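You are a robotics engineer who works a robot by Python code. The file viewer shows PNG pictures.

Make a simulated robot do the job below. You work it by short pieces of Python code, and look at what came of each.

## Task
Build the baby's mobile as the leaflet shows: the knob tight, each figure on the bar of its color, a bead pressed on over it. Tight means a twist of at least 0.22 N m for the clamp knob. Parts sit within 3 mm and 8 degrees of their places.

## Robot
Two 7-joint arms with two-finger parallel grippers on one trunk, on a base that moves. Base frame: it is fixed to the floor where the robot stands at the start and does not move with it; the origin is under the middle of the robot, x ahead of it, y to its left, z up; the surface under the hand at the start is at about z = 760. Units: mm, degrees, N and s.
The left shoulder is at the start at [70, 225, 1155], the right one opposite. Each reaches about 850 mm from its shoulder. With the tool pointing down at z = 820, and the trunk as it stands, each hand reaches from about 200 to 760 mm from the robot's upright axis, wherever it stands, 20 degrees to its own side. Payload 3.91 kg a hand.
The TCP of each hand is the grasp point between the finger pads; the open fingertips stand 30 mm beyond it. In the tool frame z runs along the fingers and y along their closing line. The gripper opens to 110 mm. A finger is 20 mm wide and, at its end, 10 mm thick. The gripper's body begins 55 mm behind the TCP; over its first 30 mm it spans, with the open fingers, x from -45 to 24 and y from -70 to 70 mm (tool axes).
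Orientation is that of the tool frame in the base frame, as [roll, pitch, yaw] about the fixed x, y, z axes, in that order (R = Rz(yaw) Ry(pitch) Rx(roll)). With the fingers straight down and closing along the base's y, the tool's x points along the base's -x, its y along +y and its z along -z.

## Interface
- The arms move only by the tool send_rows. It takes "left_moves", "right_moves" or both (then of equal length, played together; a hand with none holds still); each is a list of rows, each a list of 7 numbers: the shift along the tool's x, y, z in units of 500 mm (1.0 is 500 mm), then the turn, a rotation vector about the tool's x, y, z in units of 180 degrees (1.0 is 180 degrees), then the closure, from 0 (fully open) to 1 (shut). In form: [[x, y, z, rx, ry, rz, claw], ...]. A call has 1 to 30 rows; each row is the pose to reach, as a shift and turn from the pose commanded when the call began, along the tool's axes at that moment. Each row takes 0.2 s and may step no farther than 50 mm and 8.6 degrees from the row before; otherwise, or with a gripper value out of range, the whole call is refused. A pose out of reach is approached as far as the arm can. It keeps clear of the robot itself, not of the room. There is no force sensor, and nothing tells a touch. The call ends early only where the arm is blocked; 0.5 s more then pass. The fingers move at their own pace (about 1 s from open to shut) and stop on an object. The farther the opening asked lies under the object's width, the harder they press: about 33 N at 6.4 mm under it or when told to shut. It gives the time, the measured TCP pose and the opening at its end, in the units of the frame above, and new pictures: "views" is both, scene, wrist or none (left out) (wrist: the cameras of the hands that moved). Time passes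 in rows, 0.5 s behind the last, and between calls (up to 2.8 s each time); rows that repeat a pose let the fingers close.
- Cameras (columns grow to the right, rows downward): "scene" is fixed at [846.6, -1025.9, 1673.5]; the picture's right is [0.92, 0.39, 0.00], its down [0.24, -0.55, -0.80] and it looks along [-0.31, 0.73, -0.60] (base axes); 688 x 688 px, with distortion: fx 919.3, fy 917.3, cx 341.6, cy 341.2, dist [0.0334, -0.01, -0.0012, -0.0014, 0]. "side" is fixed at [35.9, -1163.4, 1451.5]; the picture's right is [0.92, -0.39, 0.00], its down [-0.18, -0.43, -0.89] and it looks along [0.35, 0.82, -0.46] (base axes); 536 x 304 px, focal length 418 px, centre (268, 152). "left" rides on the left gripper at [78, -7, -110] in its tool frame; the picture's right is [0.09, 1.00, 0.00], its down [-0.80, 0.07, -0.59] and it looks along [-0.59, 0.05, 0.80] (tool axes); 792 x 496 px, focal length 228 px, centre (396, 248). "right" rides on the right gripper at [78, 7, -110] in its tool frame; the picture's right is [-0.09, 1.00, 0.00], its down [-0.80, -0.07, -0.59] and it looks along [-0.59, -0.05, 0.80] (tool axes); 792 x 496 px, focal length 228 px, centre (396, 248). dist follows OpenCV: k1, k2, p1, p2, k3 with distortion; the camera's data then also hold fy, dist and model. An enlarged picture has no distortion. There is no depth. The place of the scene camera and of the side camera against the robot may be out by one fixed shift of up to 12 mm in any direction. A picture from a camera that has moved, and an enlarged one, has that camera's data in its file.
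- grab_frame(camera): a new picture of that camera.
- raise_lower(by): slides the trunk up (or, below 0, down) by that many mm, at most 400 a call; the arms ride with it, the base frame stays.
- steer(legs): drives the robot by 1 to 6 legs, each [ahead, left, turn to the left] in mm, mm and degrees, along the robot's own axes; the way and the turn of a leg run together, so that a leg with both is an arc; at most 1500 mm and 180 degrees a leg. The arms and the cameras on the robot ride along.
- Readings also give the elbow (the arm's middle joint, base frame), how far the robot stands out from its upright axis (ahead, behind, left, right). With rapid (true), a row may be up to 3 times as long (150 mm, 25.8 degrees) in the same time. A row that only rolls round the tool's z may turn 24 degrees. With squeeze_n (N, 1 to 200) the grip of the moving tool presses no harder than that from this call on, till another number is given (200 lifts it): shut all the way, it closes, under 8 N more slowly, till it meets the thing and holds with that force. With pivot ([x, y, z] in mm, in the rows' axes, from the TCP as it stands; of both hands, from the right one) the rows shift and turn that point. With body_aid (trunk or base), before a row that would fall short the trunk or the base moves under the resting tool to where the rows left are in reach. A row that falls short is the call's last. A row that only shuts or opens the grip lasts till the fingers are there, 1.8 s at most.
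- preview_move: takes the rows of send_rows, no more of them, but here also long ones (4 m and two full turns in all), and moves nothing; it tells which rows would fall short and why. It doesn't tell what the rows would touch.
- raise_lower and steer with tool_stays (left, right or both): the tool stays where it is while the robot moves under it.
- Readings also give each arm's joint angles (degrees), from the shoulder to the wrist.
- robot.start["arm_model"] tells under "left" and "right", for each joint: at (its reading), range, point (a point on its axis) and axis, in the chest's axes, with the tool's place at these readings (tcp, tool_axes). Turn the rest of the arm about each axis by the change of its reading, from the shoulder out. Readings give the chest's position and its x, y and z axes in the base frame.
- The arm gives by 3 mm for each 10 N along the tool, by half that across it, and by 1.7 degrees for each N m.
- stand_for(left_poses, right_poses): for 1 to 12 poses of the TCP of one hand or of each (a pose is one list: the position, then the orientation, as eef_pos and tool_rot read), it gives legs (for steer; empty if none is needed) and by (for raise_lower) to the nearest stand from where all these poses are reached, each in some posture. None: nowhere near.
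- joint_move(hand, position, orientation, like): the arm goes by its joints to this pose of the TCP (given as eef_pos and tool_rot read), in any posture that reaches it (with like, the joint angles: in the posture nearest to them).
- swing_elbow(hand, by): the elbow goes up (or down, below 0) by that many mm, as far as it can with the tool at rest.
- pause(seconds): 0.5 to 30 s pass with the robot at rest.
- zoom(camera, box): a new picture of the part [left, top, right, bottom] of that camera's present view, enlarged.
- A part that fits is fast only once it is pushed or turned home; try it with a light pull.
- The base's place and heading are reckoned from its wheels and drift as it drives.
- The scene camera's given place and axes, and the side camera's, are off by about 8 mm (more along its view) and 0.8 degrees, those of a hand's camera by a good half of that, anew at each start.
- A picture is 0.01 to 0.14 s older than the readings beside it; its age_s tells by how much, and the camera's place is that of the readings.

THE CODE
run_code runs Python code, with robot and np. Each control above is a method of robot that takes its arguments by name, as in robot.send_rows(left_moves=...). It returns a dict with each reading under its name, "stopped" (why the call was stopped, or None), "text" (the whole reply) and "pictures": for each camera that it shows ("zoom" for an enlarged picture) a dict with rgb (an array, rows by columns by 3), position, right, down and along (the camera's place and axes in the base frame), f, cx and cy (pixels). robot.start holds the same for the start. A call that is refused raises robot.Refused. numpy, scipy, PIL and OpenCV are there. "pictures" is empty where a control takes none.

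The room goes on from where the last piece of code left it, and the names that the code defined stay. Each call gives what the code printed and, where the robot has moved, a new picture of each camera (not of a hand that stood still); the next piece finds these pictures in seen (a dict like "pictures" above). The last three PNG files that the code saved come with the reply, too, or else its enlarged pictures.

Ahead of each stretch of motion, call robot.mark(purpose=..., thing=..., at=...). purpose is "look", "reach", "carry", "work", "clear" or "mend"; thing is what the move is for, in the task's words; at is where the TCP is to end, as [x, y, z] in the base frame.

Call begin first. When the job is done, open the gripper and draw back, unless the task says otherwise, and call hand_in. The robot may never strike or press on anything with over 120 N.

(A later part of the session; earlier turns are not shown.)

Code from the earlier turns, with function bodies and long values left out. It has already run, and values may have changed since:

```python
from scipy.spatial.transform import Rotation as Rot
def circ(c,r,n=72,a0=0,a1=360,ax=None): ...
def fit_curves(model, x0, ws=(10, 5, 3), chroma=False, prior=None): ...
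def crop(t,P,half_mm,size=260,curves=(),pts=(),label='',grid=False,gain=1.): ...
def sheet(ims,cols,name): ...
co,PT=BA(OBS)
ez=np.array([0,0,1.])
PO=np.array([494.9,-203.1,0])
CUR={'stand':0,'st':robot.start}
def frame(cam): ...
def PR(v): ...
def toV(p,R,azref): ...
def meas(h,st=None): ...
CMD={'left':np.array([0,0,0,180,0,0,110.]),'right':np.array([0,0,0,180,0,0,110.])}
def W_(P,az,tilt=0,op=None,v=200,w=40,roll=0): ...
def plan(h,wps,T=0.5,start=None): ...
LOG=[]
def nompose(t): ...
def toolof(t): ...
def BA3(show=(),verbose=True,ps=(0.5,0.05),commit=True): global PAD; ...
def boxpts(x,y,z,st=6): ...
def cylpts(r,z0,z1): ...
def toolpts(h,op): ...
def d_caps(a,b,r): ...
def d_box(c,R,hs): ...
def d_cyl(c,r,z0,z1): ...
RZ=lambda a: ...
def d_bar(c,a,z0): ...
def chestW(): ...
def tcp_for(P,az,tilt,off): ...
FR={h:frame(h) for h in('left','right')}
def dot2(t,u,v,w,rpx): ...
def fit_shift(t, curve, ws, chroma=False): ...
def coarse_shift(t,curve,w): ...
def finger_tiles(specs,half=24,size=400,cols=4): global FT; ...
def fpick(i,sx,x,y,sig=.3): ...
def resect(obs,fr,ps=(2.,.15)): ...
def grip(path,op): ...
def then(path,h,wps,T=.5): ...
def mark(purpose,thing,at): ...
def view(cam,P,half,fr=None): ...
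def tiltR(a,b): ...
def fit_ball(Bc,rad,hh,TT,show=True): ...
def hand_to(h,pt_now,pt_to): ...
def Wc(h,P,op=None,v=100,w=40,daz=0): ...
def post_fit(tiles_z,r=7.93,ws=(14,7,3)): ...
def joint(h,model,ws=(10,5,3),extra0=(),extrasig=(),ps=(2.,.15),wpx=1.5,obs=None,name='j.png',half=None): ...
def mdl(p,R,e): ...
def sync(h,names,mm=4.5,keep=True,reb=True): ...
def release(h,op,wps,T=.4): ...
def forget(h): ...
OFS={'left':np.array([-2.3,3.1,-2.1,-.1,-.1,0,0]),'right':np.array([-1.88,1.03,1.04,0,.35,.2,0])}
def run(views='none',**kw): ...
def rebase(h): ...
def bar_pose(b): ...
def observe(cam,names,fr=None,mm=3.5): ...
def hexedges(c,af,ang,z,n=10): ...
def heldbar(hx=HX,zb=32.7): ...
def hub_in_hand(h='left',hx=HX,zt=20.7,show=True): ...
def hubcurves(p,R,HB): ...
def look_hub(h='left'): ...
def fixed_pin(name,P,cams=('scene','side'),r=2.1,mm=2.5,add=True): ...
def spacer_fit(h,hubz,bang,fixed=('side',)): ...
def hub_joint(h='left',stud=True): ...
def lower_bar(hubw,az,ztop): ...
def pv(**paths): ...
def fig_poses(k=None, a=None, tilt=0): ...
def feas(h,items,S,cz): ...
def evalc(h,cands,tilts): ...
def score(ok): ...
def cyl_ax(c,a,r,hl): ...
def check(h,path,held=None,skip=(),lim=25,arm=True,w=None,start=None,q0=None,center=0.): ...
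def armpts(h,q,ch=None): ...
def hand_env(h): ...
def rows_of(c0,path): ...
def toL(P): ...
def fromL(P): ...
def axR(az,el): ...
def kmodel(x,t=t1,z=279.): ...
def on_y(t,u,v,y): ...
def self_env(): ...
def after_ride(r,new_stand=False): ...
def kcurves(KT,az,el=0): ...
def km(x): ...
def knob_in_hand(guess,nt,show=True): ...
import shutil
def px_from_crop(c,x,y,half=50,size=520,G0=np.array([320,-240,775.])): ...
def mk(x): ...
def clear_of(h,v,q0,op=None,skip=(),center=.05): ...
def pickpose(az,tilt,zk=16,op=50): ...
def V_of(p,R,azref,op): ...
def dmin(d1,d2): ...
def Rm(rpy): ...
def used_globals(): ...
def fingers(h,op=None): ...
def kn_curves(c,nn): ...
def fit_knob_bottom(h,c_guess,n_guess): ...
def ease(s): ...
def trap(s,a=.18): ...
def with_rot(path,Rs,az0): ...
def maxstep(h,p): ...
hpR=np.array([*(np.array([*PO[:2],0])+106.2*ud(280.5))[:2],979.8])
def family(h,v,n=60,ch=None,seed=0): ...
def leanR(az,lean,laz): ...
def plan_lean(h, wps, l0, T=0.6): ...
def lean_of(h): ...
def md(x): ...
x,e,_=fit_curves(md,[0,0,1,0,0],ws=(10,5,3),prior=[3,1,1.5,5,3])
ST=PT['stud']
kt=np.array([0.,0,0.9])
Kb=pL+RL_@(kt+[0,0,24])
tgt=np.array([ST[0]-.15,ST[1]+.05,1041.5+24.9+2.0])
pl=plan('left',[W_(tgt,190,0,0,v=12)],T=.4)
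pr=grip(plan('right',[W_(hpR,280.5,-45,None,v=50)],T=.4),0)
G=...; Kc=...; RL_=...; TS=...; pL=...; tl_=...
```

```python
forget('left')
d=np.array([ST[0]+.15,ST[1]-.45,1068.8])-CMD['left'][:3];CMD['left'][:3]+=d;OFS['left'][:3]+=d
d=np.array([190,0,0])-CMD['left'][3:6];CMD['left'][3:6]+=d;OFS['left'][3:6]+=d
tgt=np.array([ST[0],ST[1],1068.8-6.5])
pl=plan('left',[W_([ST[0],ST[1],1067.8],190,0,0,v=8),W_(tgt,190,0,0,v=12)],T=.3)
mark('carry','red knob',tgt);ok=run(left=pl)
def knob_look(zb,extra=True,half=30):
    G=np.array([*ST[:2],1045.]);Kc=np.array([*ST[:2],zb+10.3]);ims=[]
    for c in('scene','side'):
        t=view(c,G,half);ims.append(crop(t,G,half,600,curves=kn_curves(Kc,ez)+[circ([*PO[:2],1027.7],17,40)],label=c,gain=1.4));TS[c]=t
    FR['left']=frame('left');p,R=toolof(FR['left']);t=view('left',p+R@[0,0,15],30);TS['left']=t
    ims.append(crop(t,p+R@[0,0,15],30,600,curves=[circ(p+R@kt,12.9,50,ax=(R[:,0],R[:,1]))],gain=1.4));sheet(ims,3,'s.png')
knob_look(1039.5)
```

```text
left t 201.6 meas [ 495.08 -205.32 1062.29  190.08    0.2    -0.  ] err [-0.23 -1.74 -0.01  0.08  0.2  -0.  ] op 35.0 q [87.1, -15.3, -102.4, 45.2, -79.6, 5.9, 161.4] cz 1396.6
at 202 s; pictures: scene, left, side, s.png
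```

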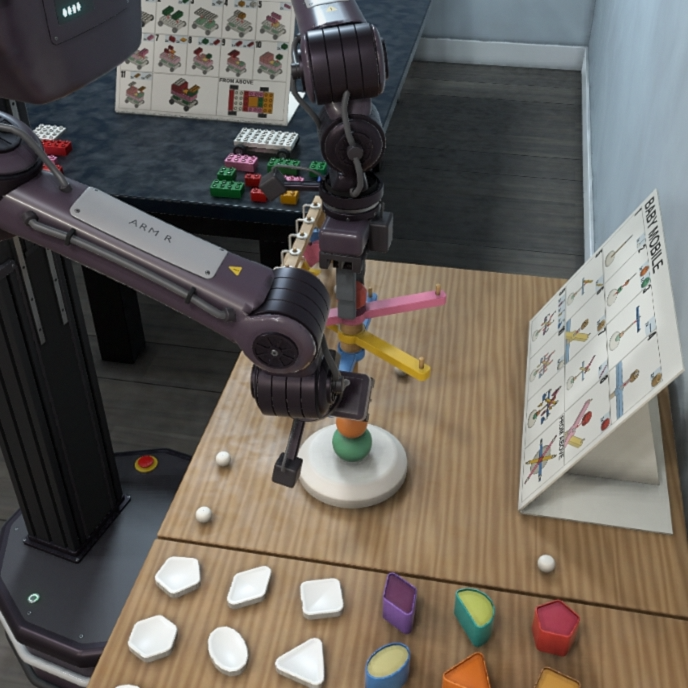

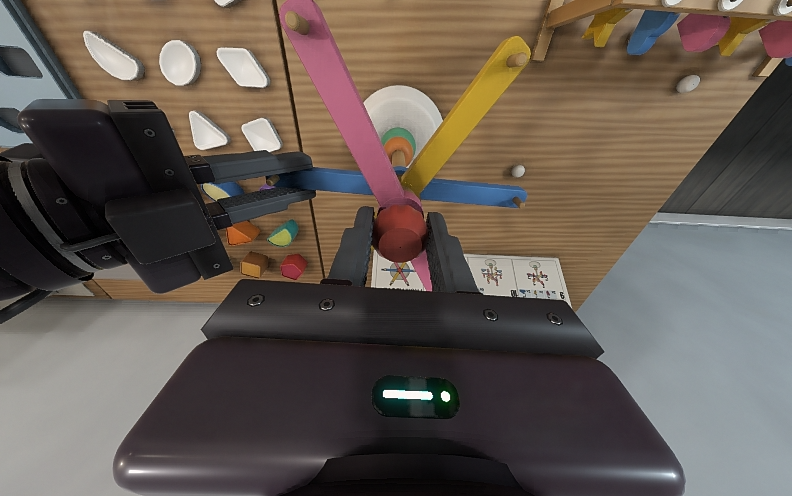

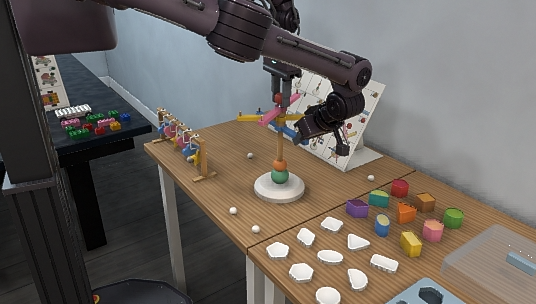

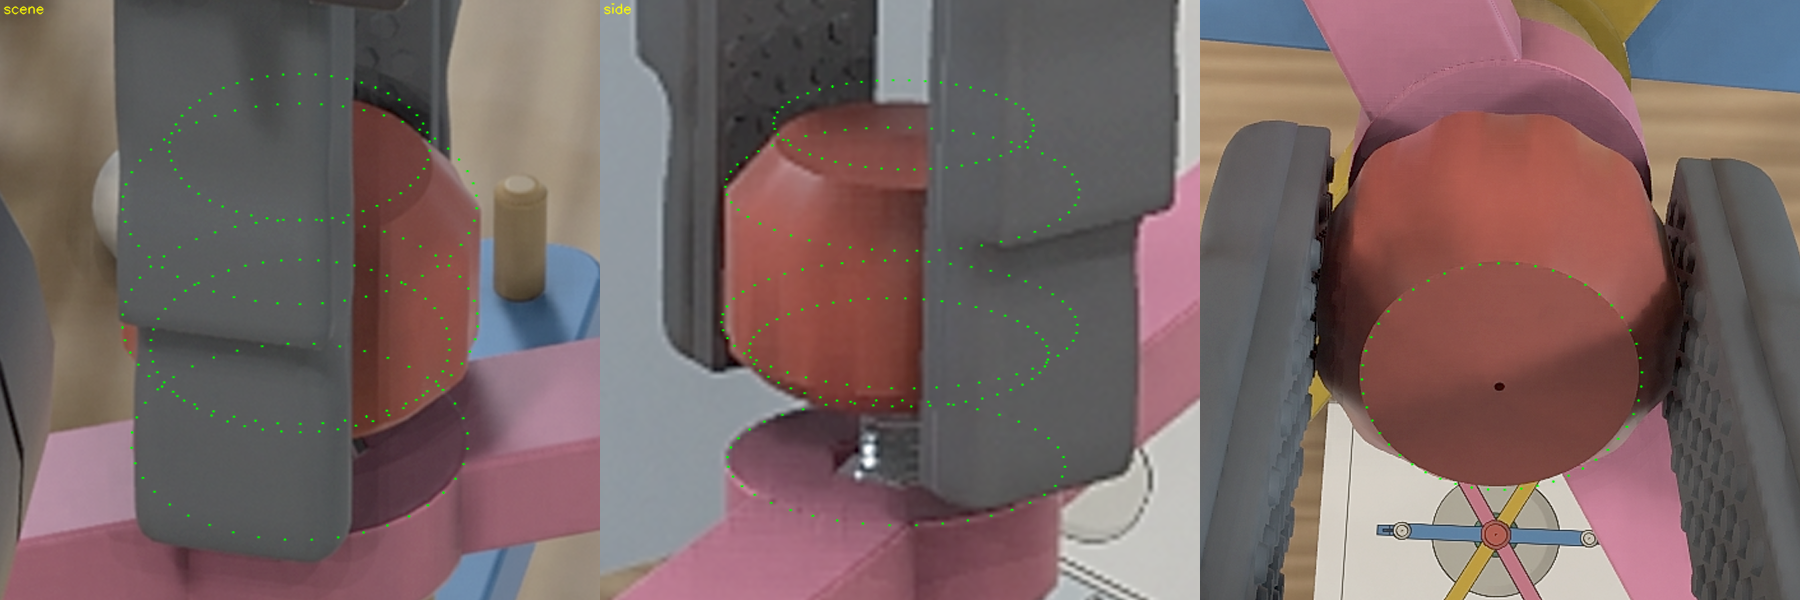

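```python
tgt=np.array([ST[0],ST[1],1059.0])
mark('carry','red knob',tgt);ok=run(left=plan('left',[W_(tgt,190,0,0,v=15)],T=.15))
def kn_curves(c,nn):
    a=np.cross(nn,[.3,.5,.81]);a/=np.linalg.norm(a);b=np.cross(nn,a)
    return [circ(c-nn*10.3,15,50,ax=(a,b)),circ(c-nn*7.3,17.8,50,ax=(a,b)),circ(c+nn*7,17.6,50,ax=(a,b)),circ(c+nn*12.7,12.9,50,ax=(a,b))]
knob_look(1038.4-3.3)
```

```text
left t 202.3 meas [ 493.38 -204.62 1059.29  189.98    0.1    -0.  ] err [-1.93 -1.04  0.29 -0.02  0.1  -0.  ] op 35.0 q [86.7, -15.2, -102.5, 45.3, -79.3, 5.6, 161.4] cz 1396.6
at 202 s; pictures: scene, left, side, s.png
```

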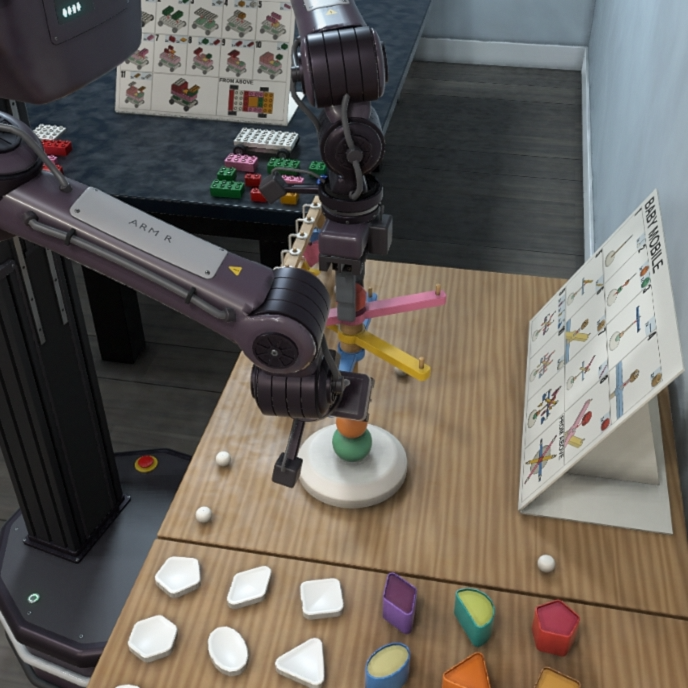

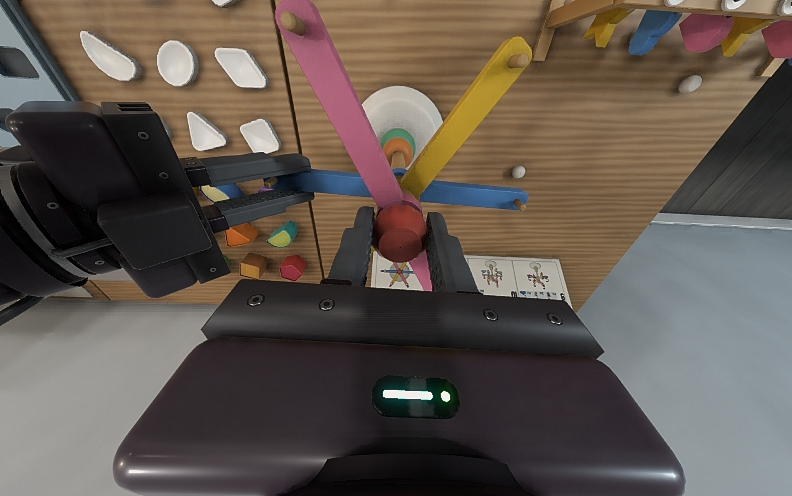

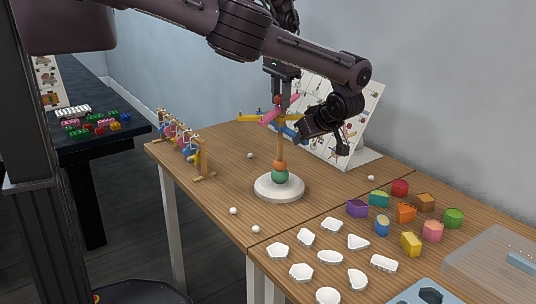

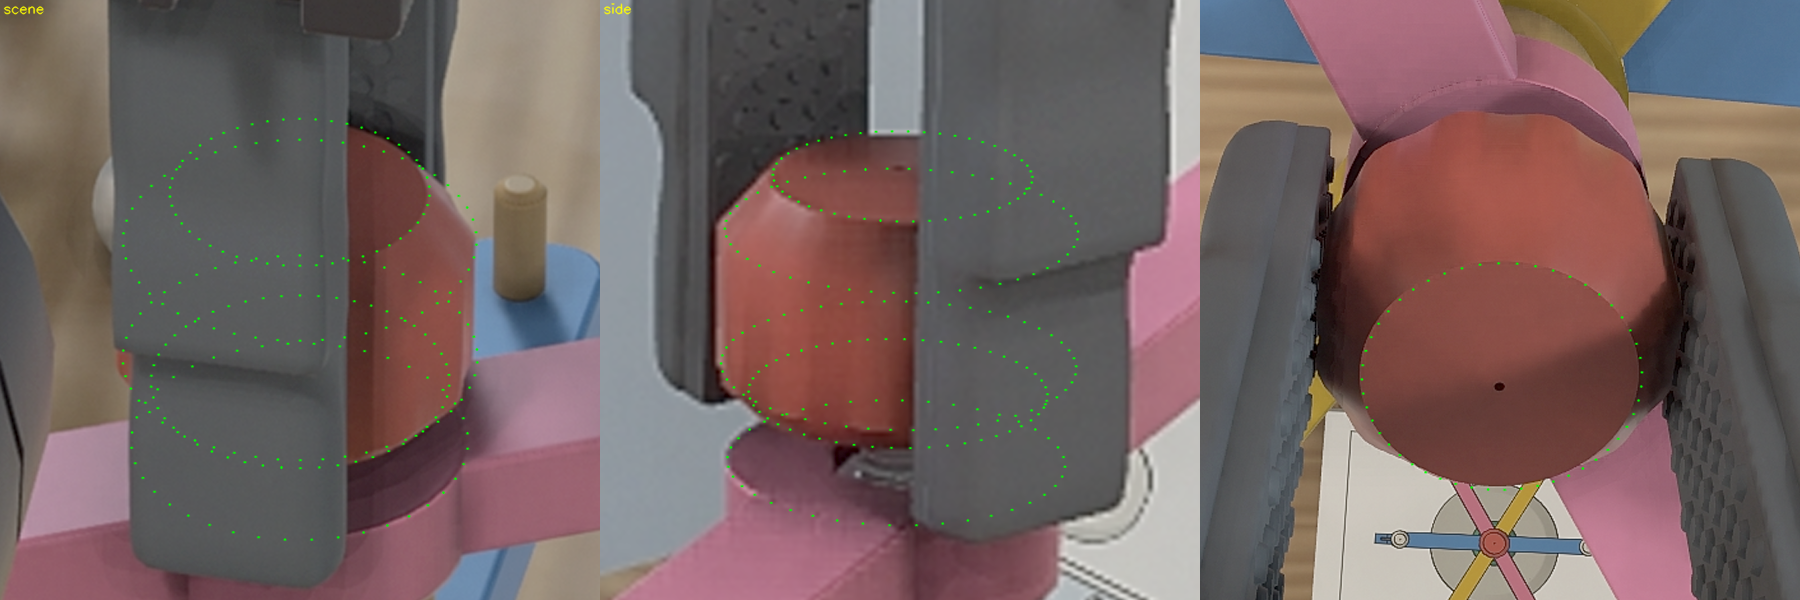

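```python
tgt=np.array([ST[0],ST[1],1064.0])
mark('work','red knob',tgt);ok=run(left=release('left',44,[W_(tgt,190,0,None,v=25)],T=.15))
knob_look(1032)
```

```text
left t 203.7 meas [ 492.78 -204.12 1063.39  189.98    0.2    -0.  ] err [-2.53 -0.54 -0.61 -0.02  0.2  -0.  ] op 44.0 q [87.1, -15.3, -102.2, 45.2, -79.8, 5.9, 161.4] cz 1396.6
at 204 s; pictures: scene, left, side, s.png
```

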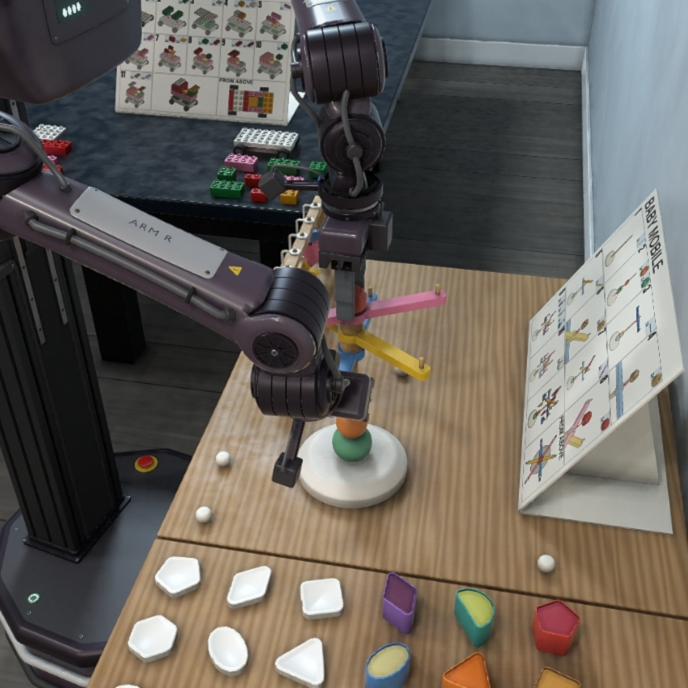

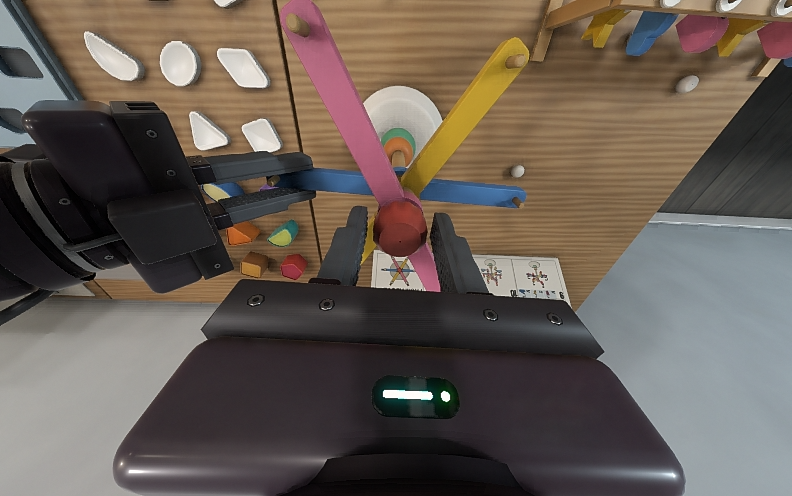

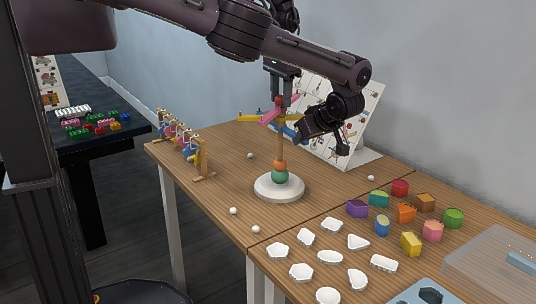

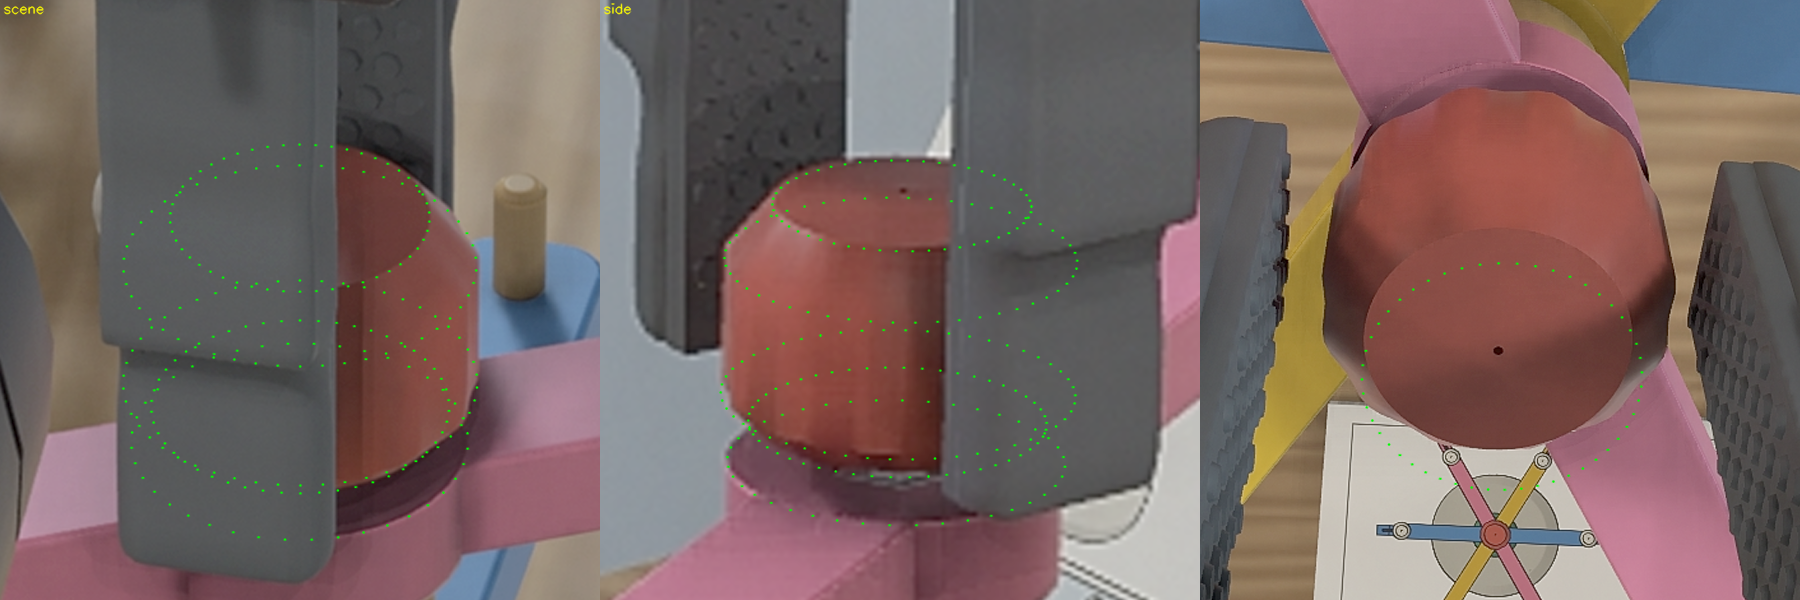

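```python
def knob_top_left(zt):
    FR['left']=frame('left');p,R=toolof(FR['left']);t=view('left',p+R@[0,0,zt],26)
    md=lambda x:[(t,circ(x[:3],12.9,80)@R.T+p)]
    sh=R.T@coarse_shift(t,md(np.array([0,0,zt]))[0][1],25)
    x,e,_=fit_curves(md,np.array([0,0,zt])+sh,ws=(8,4,3),prior=[5,5,5]);return x,e
x,e=knob_top_left(8.4);print(x.round(2),e)
def knob_height(guess):
    out=[]
    for c in('side','scene'):
        t=view(c,np.array([*ST[:2],1045.]),30);md=lambda x:[(t,circ([ST[0],ST[1],x[0]],12.9,90))]
        x,e,_=fit_curves(md,[guess],ws=(12,6,3));out.append((c,round(x[0],2),round(e,2)))
    return out
print(knob_height(1055.3))
def roll_path(v0,az1,step=22.):
    d=az1-v0[3];n=int(np.ceil(abs(d)/step+1));w=np.ones(n);w[0]=w[-1]=.5
    if n<3: w=np.ones(n)
    p=np.tile(v0,(n,1));p[:,3]=v0[3]+d*np.cumsum(w)/w.sum();return p
print(CMD['left'],OFS['left'])
print(pv(left=roll_path(CMD['left'],-138)))
print(np.round(rows_of(CMD['left']-OFS['left'],roll_path(CMD['left'],-138)-OFS['left']),4)[[0,5,8,9,-1]])
```

```text
[-0.38 -0.22  7.59] 0.04848763992368719
[('side', np.float64(1055.49), 0.13), ('scene', np.float64(1055.31), 0.54)]
[ 495.31148927 -203.58293995 1064.          190.            0.            0.           44.        ] [-2.15695436  5.42802362 -1.10944876  0.01603802 -0.02016551 -0.19739274  0.        ]
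preview 16 rows: every row is in reach
True
[[ 0.      0.      0.     -0.      0.0002  0.0607  0.6   ]
 [ 0.      0.      0.     -0.0002  0.0023  0.6681  0.6   ]
 [ 0.      0.      0.     -0.0004  0.0036  1.0326  0.6   ]
 [ 0.      0.      0.     -0.0004  0.004   1.1541  0.6   ]
 [ 0.      0.      0.     -0.0006  0.0063  1.8222  0.6   ]]
at 204 s; pictures: scene, side, 833_zoom.png, 834_zoom.png, 835_zoom.png
```

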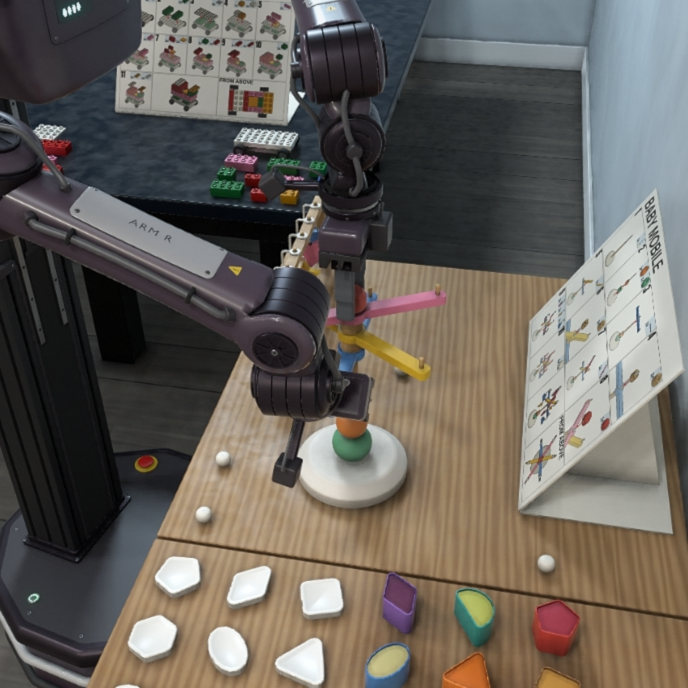

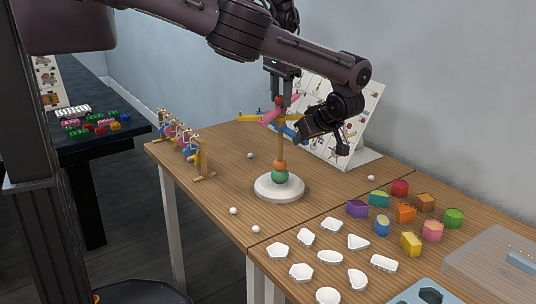

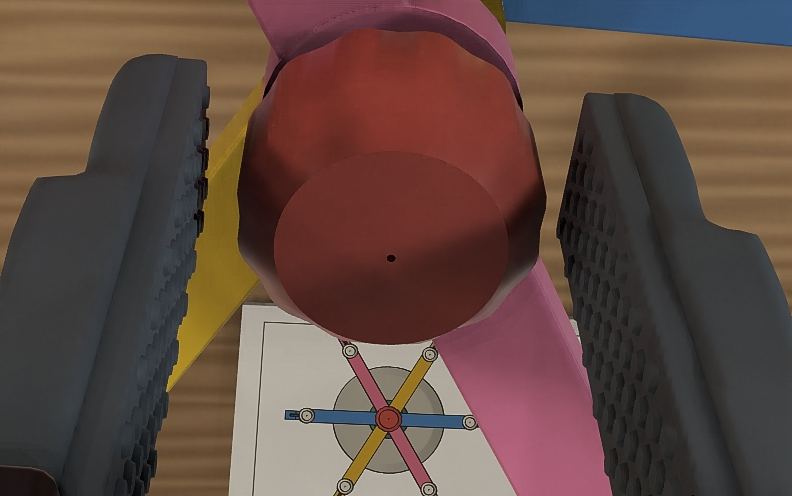

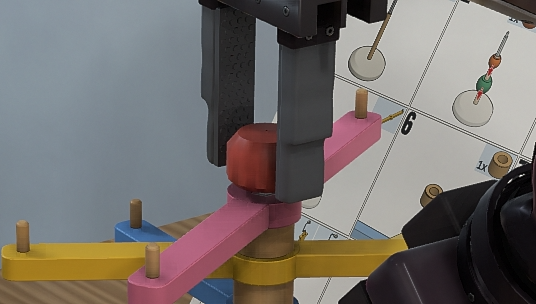

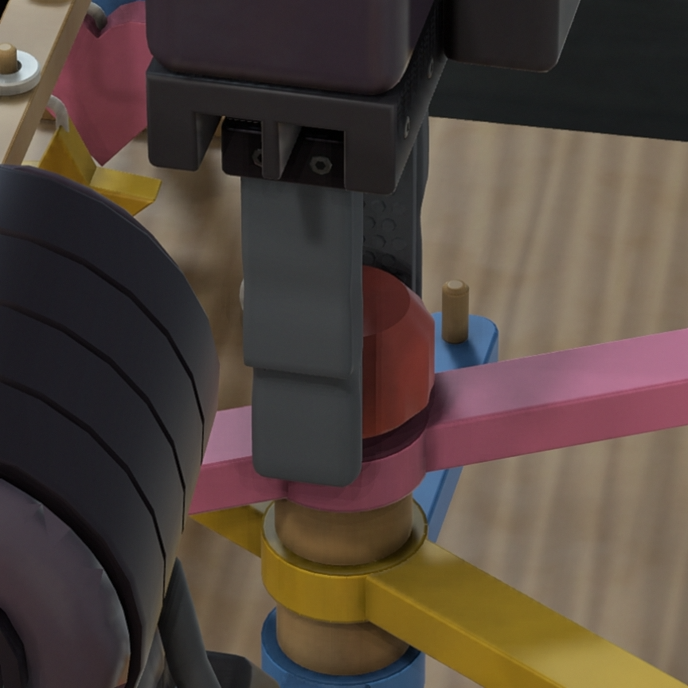

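```python
def raw(h,seq,**kw):
    # seq: list of (dz along tool, cumulative cw degrees, opening)
    rows=[[0.,0.,dz/500,0.,0.,a/180,float(np.clip(1-op/110,0,1))] for dz,a,op in seq]
    r=robot.send_rows(views='none',**{h+'_moves':rows},**kw);CUR['st']=r;dz,a,op=seq[-1]
    CMD[h][:3]+=PR(CMD[h])[:,2]*dz;CMD[h][3]-=a;CMD[h][6]=op;LOG.append((r,{k:(CMD[k].copy(),OFS[k].copy()) for k in CMD},CUR['stand']))
    bad=r['stopped'] or 'short' in r['text']
    if bad: print('!!',r['text'])
    print(h,'t',r['clock'],'meas',meas(h).round(2),'err',(meas(h)-CMD[h][:6]).round(2),'op',r[h+'_opening'],'q',r[h+'_joint angles'],'right',meas('right').round(1));return not bad
def ramp(d,step=22.):
    n=int(np.ceil(abs(d)/step+1));w=np.ones(n)
    if n>=3: w[0]=w[-1]=.5
    return d*np.cumsum(w)/w.sum()
mark('work','red knob',CMD['left'][:3]-[0,0,1.2])
ok=raw('left',[(0,0,0),(1.2,0,0)]+[(1.2,a,0) for a in ramp(328)],squeeze_n=14)
print(knob_height(1054.3));knob_look(1031.2)
```

```text
left t 208.6 meas [ 492.48 -205.32 1063.19 -138.12    0.2     0.1 ] err [-2.83 -1.74  0.39 -0.12  0.2   0.1 ] op 35.4 q [100.3, -18.0, -127.0, 56.2, -59.6, 29.7, -148.9] right [ 511.2 -309.6  979.1  279.9  -44.7   -0.2]
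[('side', np.float64(1053.94), 0.05), ('scene', np.float64(1053.47), 1.02)]
at 209 s; pictures: scene, left, side, s.png
```

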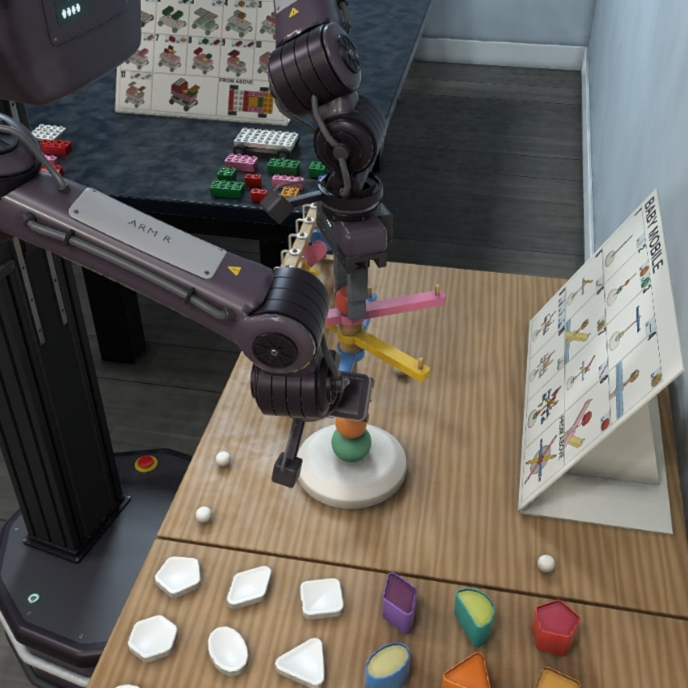

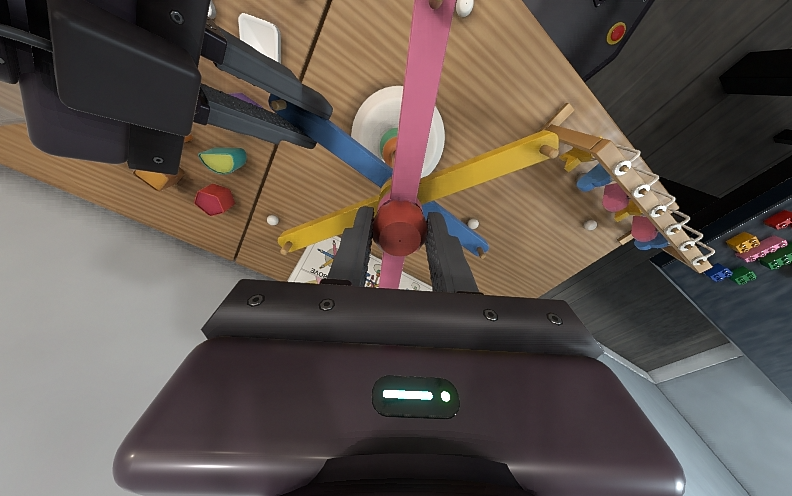

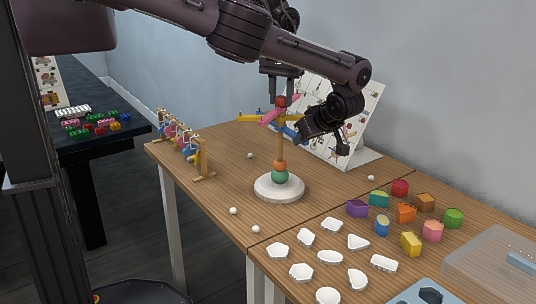

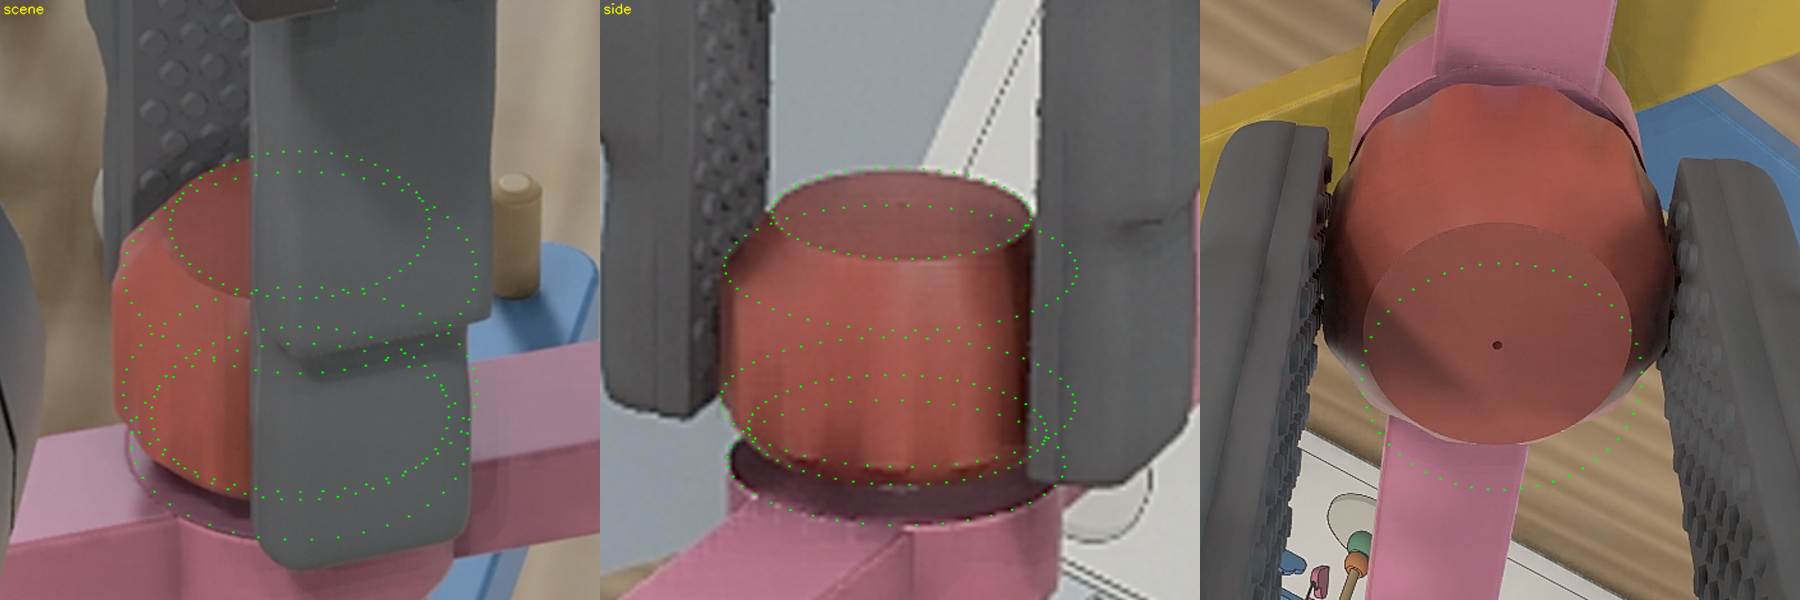

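```python
def back(d=328,op=44): return raw('left',[(0,0,op)]+[(0,-a,op) for a in ramp(d,23.)])
def fwd(d=328,dz=.6,sq=14): return raw('left',[(0,0,0),(dz,0,0)]+[(dz,a,0) for a in ramp(d)],squeeze_n=sq)
mark('work','red knob',CMD['left'][:3]-[0,0,.6])
ok=back() and fwd()
print(knob_height(1052.9));knob_look(1029.9)
```

```text
left t 212.9 meas [ 492.78 -205.42 1062.39  190.08    0.2    -0.4 ] err [-2.53 -1.84 -0.41  0.08  0.2  -0.4 ] op 43.8 q [91.0, -15.2, -106.3, 48.0, -78.3, 11.7, 164.3] right [ 512.7 -309.2  979.   279.9  -44.7   -0.4]
left t 217.8 meas [ 494.38 -203.32 1062.39 -138.02    0.      0.1 ] err [-0.93  0.26  0.19 -0.02  0.    0.1 ] op 34.7 q [102.5, -17.3, -126.3, 58.1, -59.9, 30.2, -148.1] right [ 512.8 -308.8  978.8  279.9  -44.9   -0.4]
[('side', np.float64(1053.03), 0.31), ('scene', np.float64(1052.79), 0.76)]
at 218 s; pictures: scene, side, s.png
```

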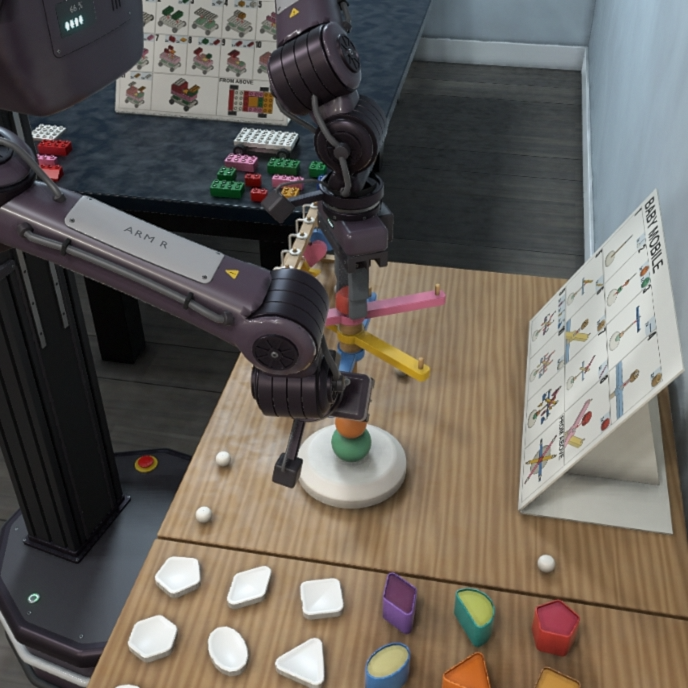

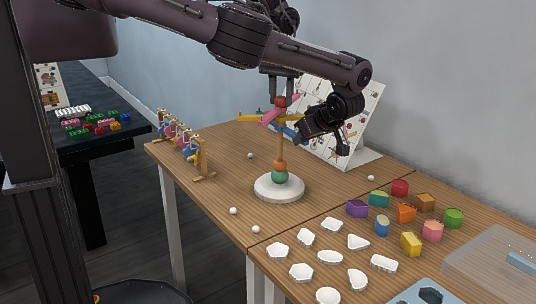

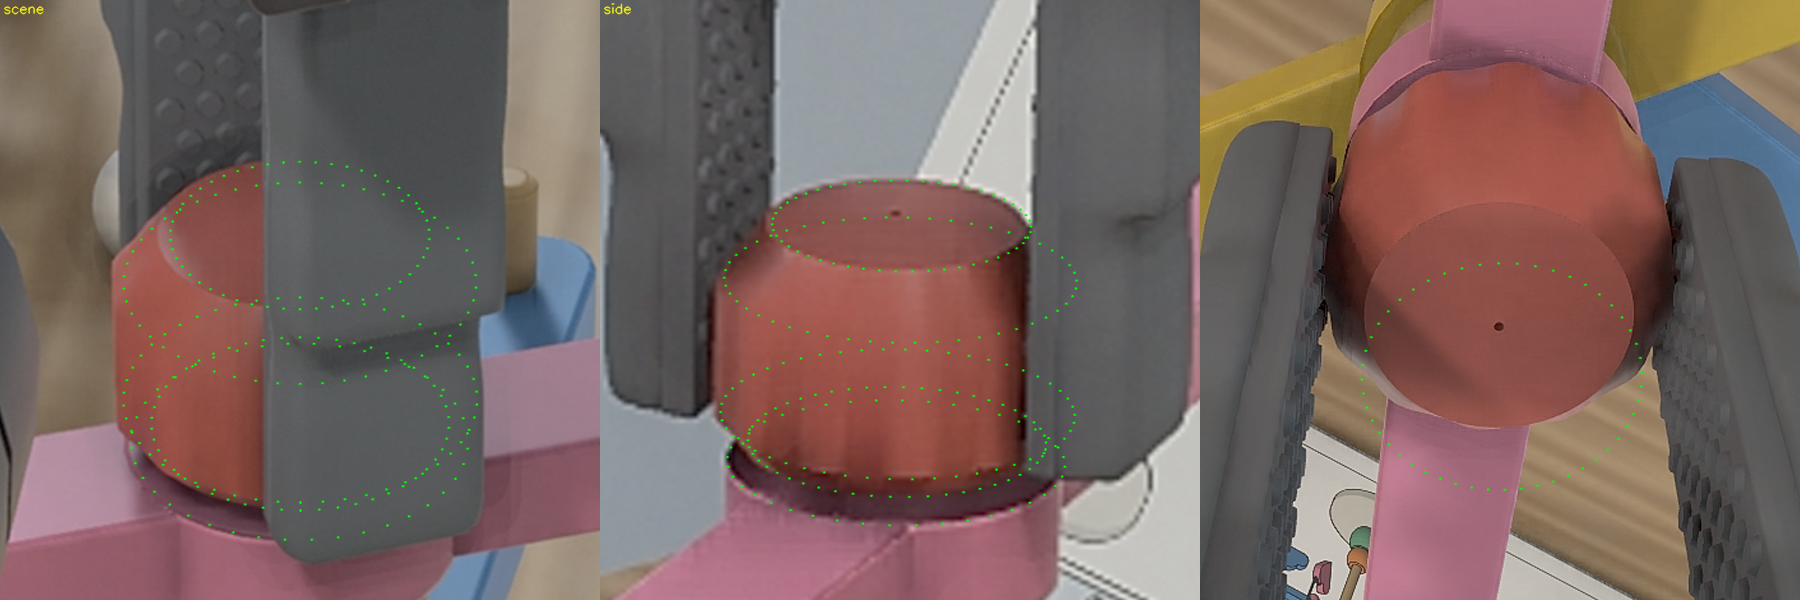

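```python
mark('work','red knob',CMD['left'][:3]-[0,0,.8])
ok=back() and fwd(dz=.8)
print(knob_height(1051.8),CUR['st']['chest position']);knob_look(1028.8);print(knob_top_left(9))
```

```text
left t 222.4 meas [ 494.18 -204.92 1063.59  189.98    0.2    -0.3 ] err [-1.13 -1.34  1.39 -0.02  0.2  -0.3 ] op 44.7 q [90.2, -15.4, -105.4, 47.1, -78.8, 10.6, 163.6] right [ 512.9 -309.1  979.2  280.   -44.8   -0.3]
left t 227.3 meas [ 493.78 -204.92 1061.49 -138.32   -0.1     0.1 ] err [-1.53 -1.34  0.09 -0.32 -0.1   0.1 ] op 34.5 q [104.2, -18.1, -128.9, 59.3, -56.9, 32.5, -145.7] right [ 512.7 -308.9  978.8  279.9  -44.7   -0.3]
[('side', np.float64(1051.74), 0.24), ('scene', np.float64(1049.98), 1.09)] [-21.6, -103.5, 1379.4]
(array([ 0.78953791, -0.3509377 ,  9.24904095]), 0.07595593266015167)
at 227 s; pictures: scene, side, s.png
```

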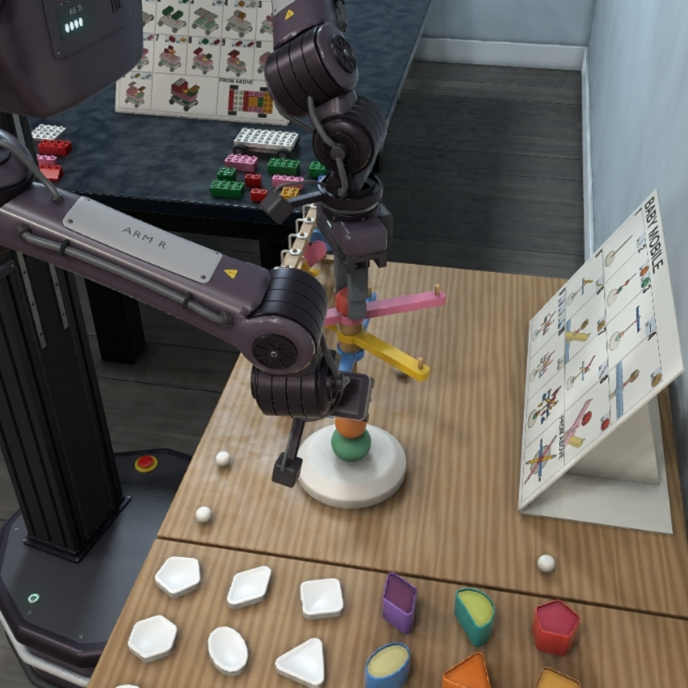

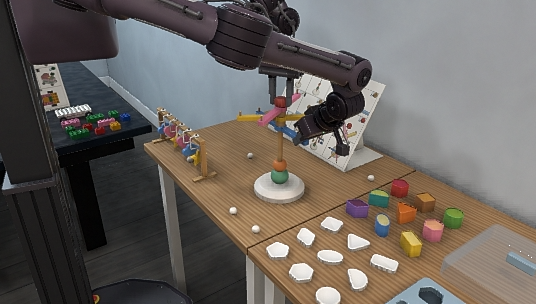

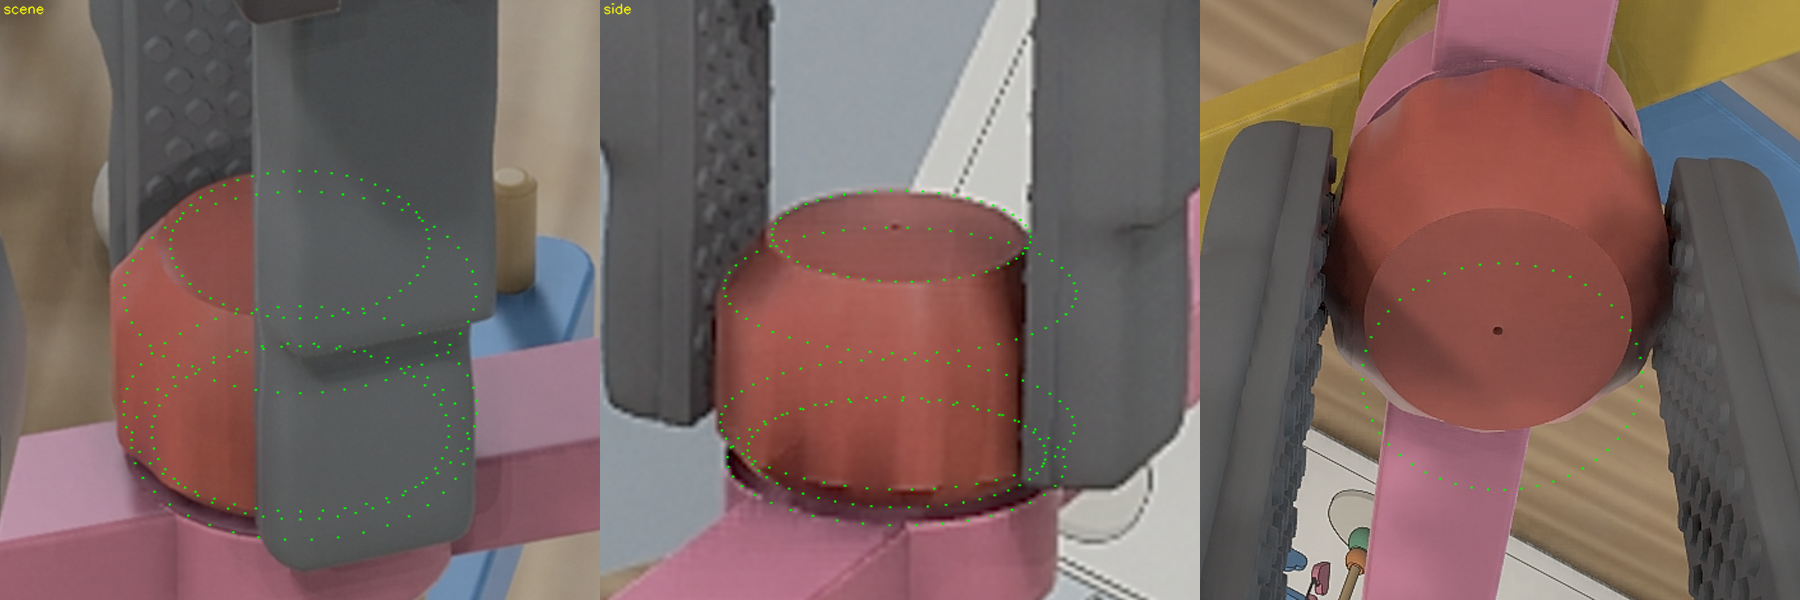

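```python
def hand_az(h,names):
    o=sync(h,names,4,keep=False,reb=False);v=toV(*toolof(FR[h]),CMD[h][3]);forget(h);print('  true',v.round(2));return v
LM=['b1','b3','b4','b5','rp1','rp2','rp3']
v_free=hand_az('left',LM)
mark('work','red knob',CMD['left'][:3]-[0,0,.6])
ok=back() and fwd(dz=.6)
v_load=hand_az('left',LM)
print(knob_height(1050.8),CUR['st']['chest position']);knob_look(1027.7)
```

```text
b3 [-2.26 -2.18] 11.89  | b4 [-2.52  0.79] 11.99  | b5 [3.58 1.92] 0.65 X | rp1 [-2.2   1.24] 0.59 X | rp2 [-0.82 -3.8 ] 0.18  | rp3 [-2.24 -3.36] 0.14  | 
dp [ 2.68  5.33  0.5   0.4  -0.04  0.01] res [0.5, 15.7, 7.7, 0.9]
drop b4
dp [ 0.21  2.45  0.64 -0.03  0.15  0.16] res [0.1, 3.0, 4.0]
drop rp3
dp [ 1.21  2.53  0.88 -0.03  0.04  0.17] res [0.1, 0.1]
  true [ 495.53 -202.36 1061.96 -138.48   -0.13    0.03]
left t 231.6 meas [ 494.48 -205.62 1063.29  190.38    0.2    -0.2 ] err [-0.83 -2.04  1.89  0.38  0.2  -0.2 ] op 44.4 q [91.7, -15.2, -106.7, 48.4, -78.1, 12.5, 165.0] right [ 512.8 -309.   979.   280.1  -44.7   -0.4]
left t 236.5 meas [ 492.58 -203.62 1059.79 -137.92   -0.1    -0.  ] err [-2.73 -0.04 -1.01  0.08 -0.1  -0.  ] op 34.2 q [103.6, -18.0, -128.0, 58.6, -58.3, 31.9, -146.5] right [ 512.1 -309.2  978.7  280.1  -44.9   -0.5]
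b3 [-1.83 -2.91] 12.84  | b4 [-0.8  -1.68] 14.96  | b5 [-0.77 -0.94] 9.65  | rp1 [ 0.6  -2.12] 0.61 X | rp2 [-0.87 -3.26] 0.66 X | rp3 [-1.69 -2.72] 0.57 X | 
dp [ 0.51  1.52  0.93 -0.06  0.09 -0.16] res [0.1, 0.1, 0.1]
  true [ 492.97 -203.52 1060.72 -137.96   -0.13    0.02]
[('side', np.float64(1050.81), 0.62), ('scene', np.float64(1048.63), 0.93)] [-22.9, -102.5, 1378.7]
at 236 s; pictures: scene, side, obs.png, s.png
```

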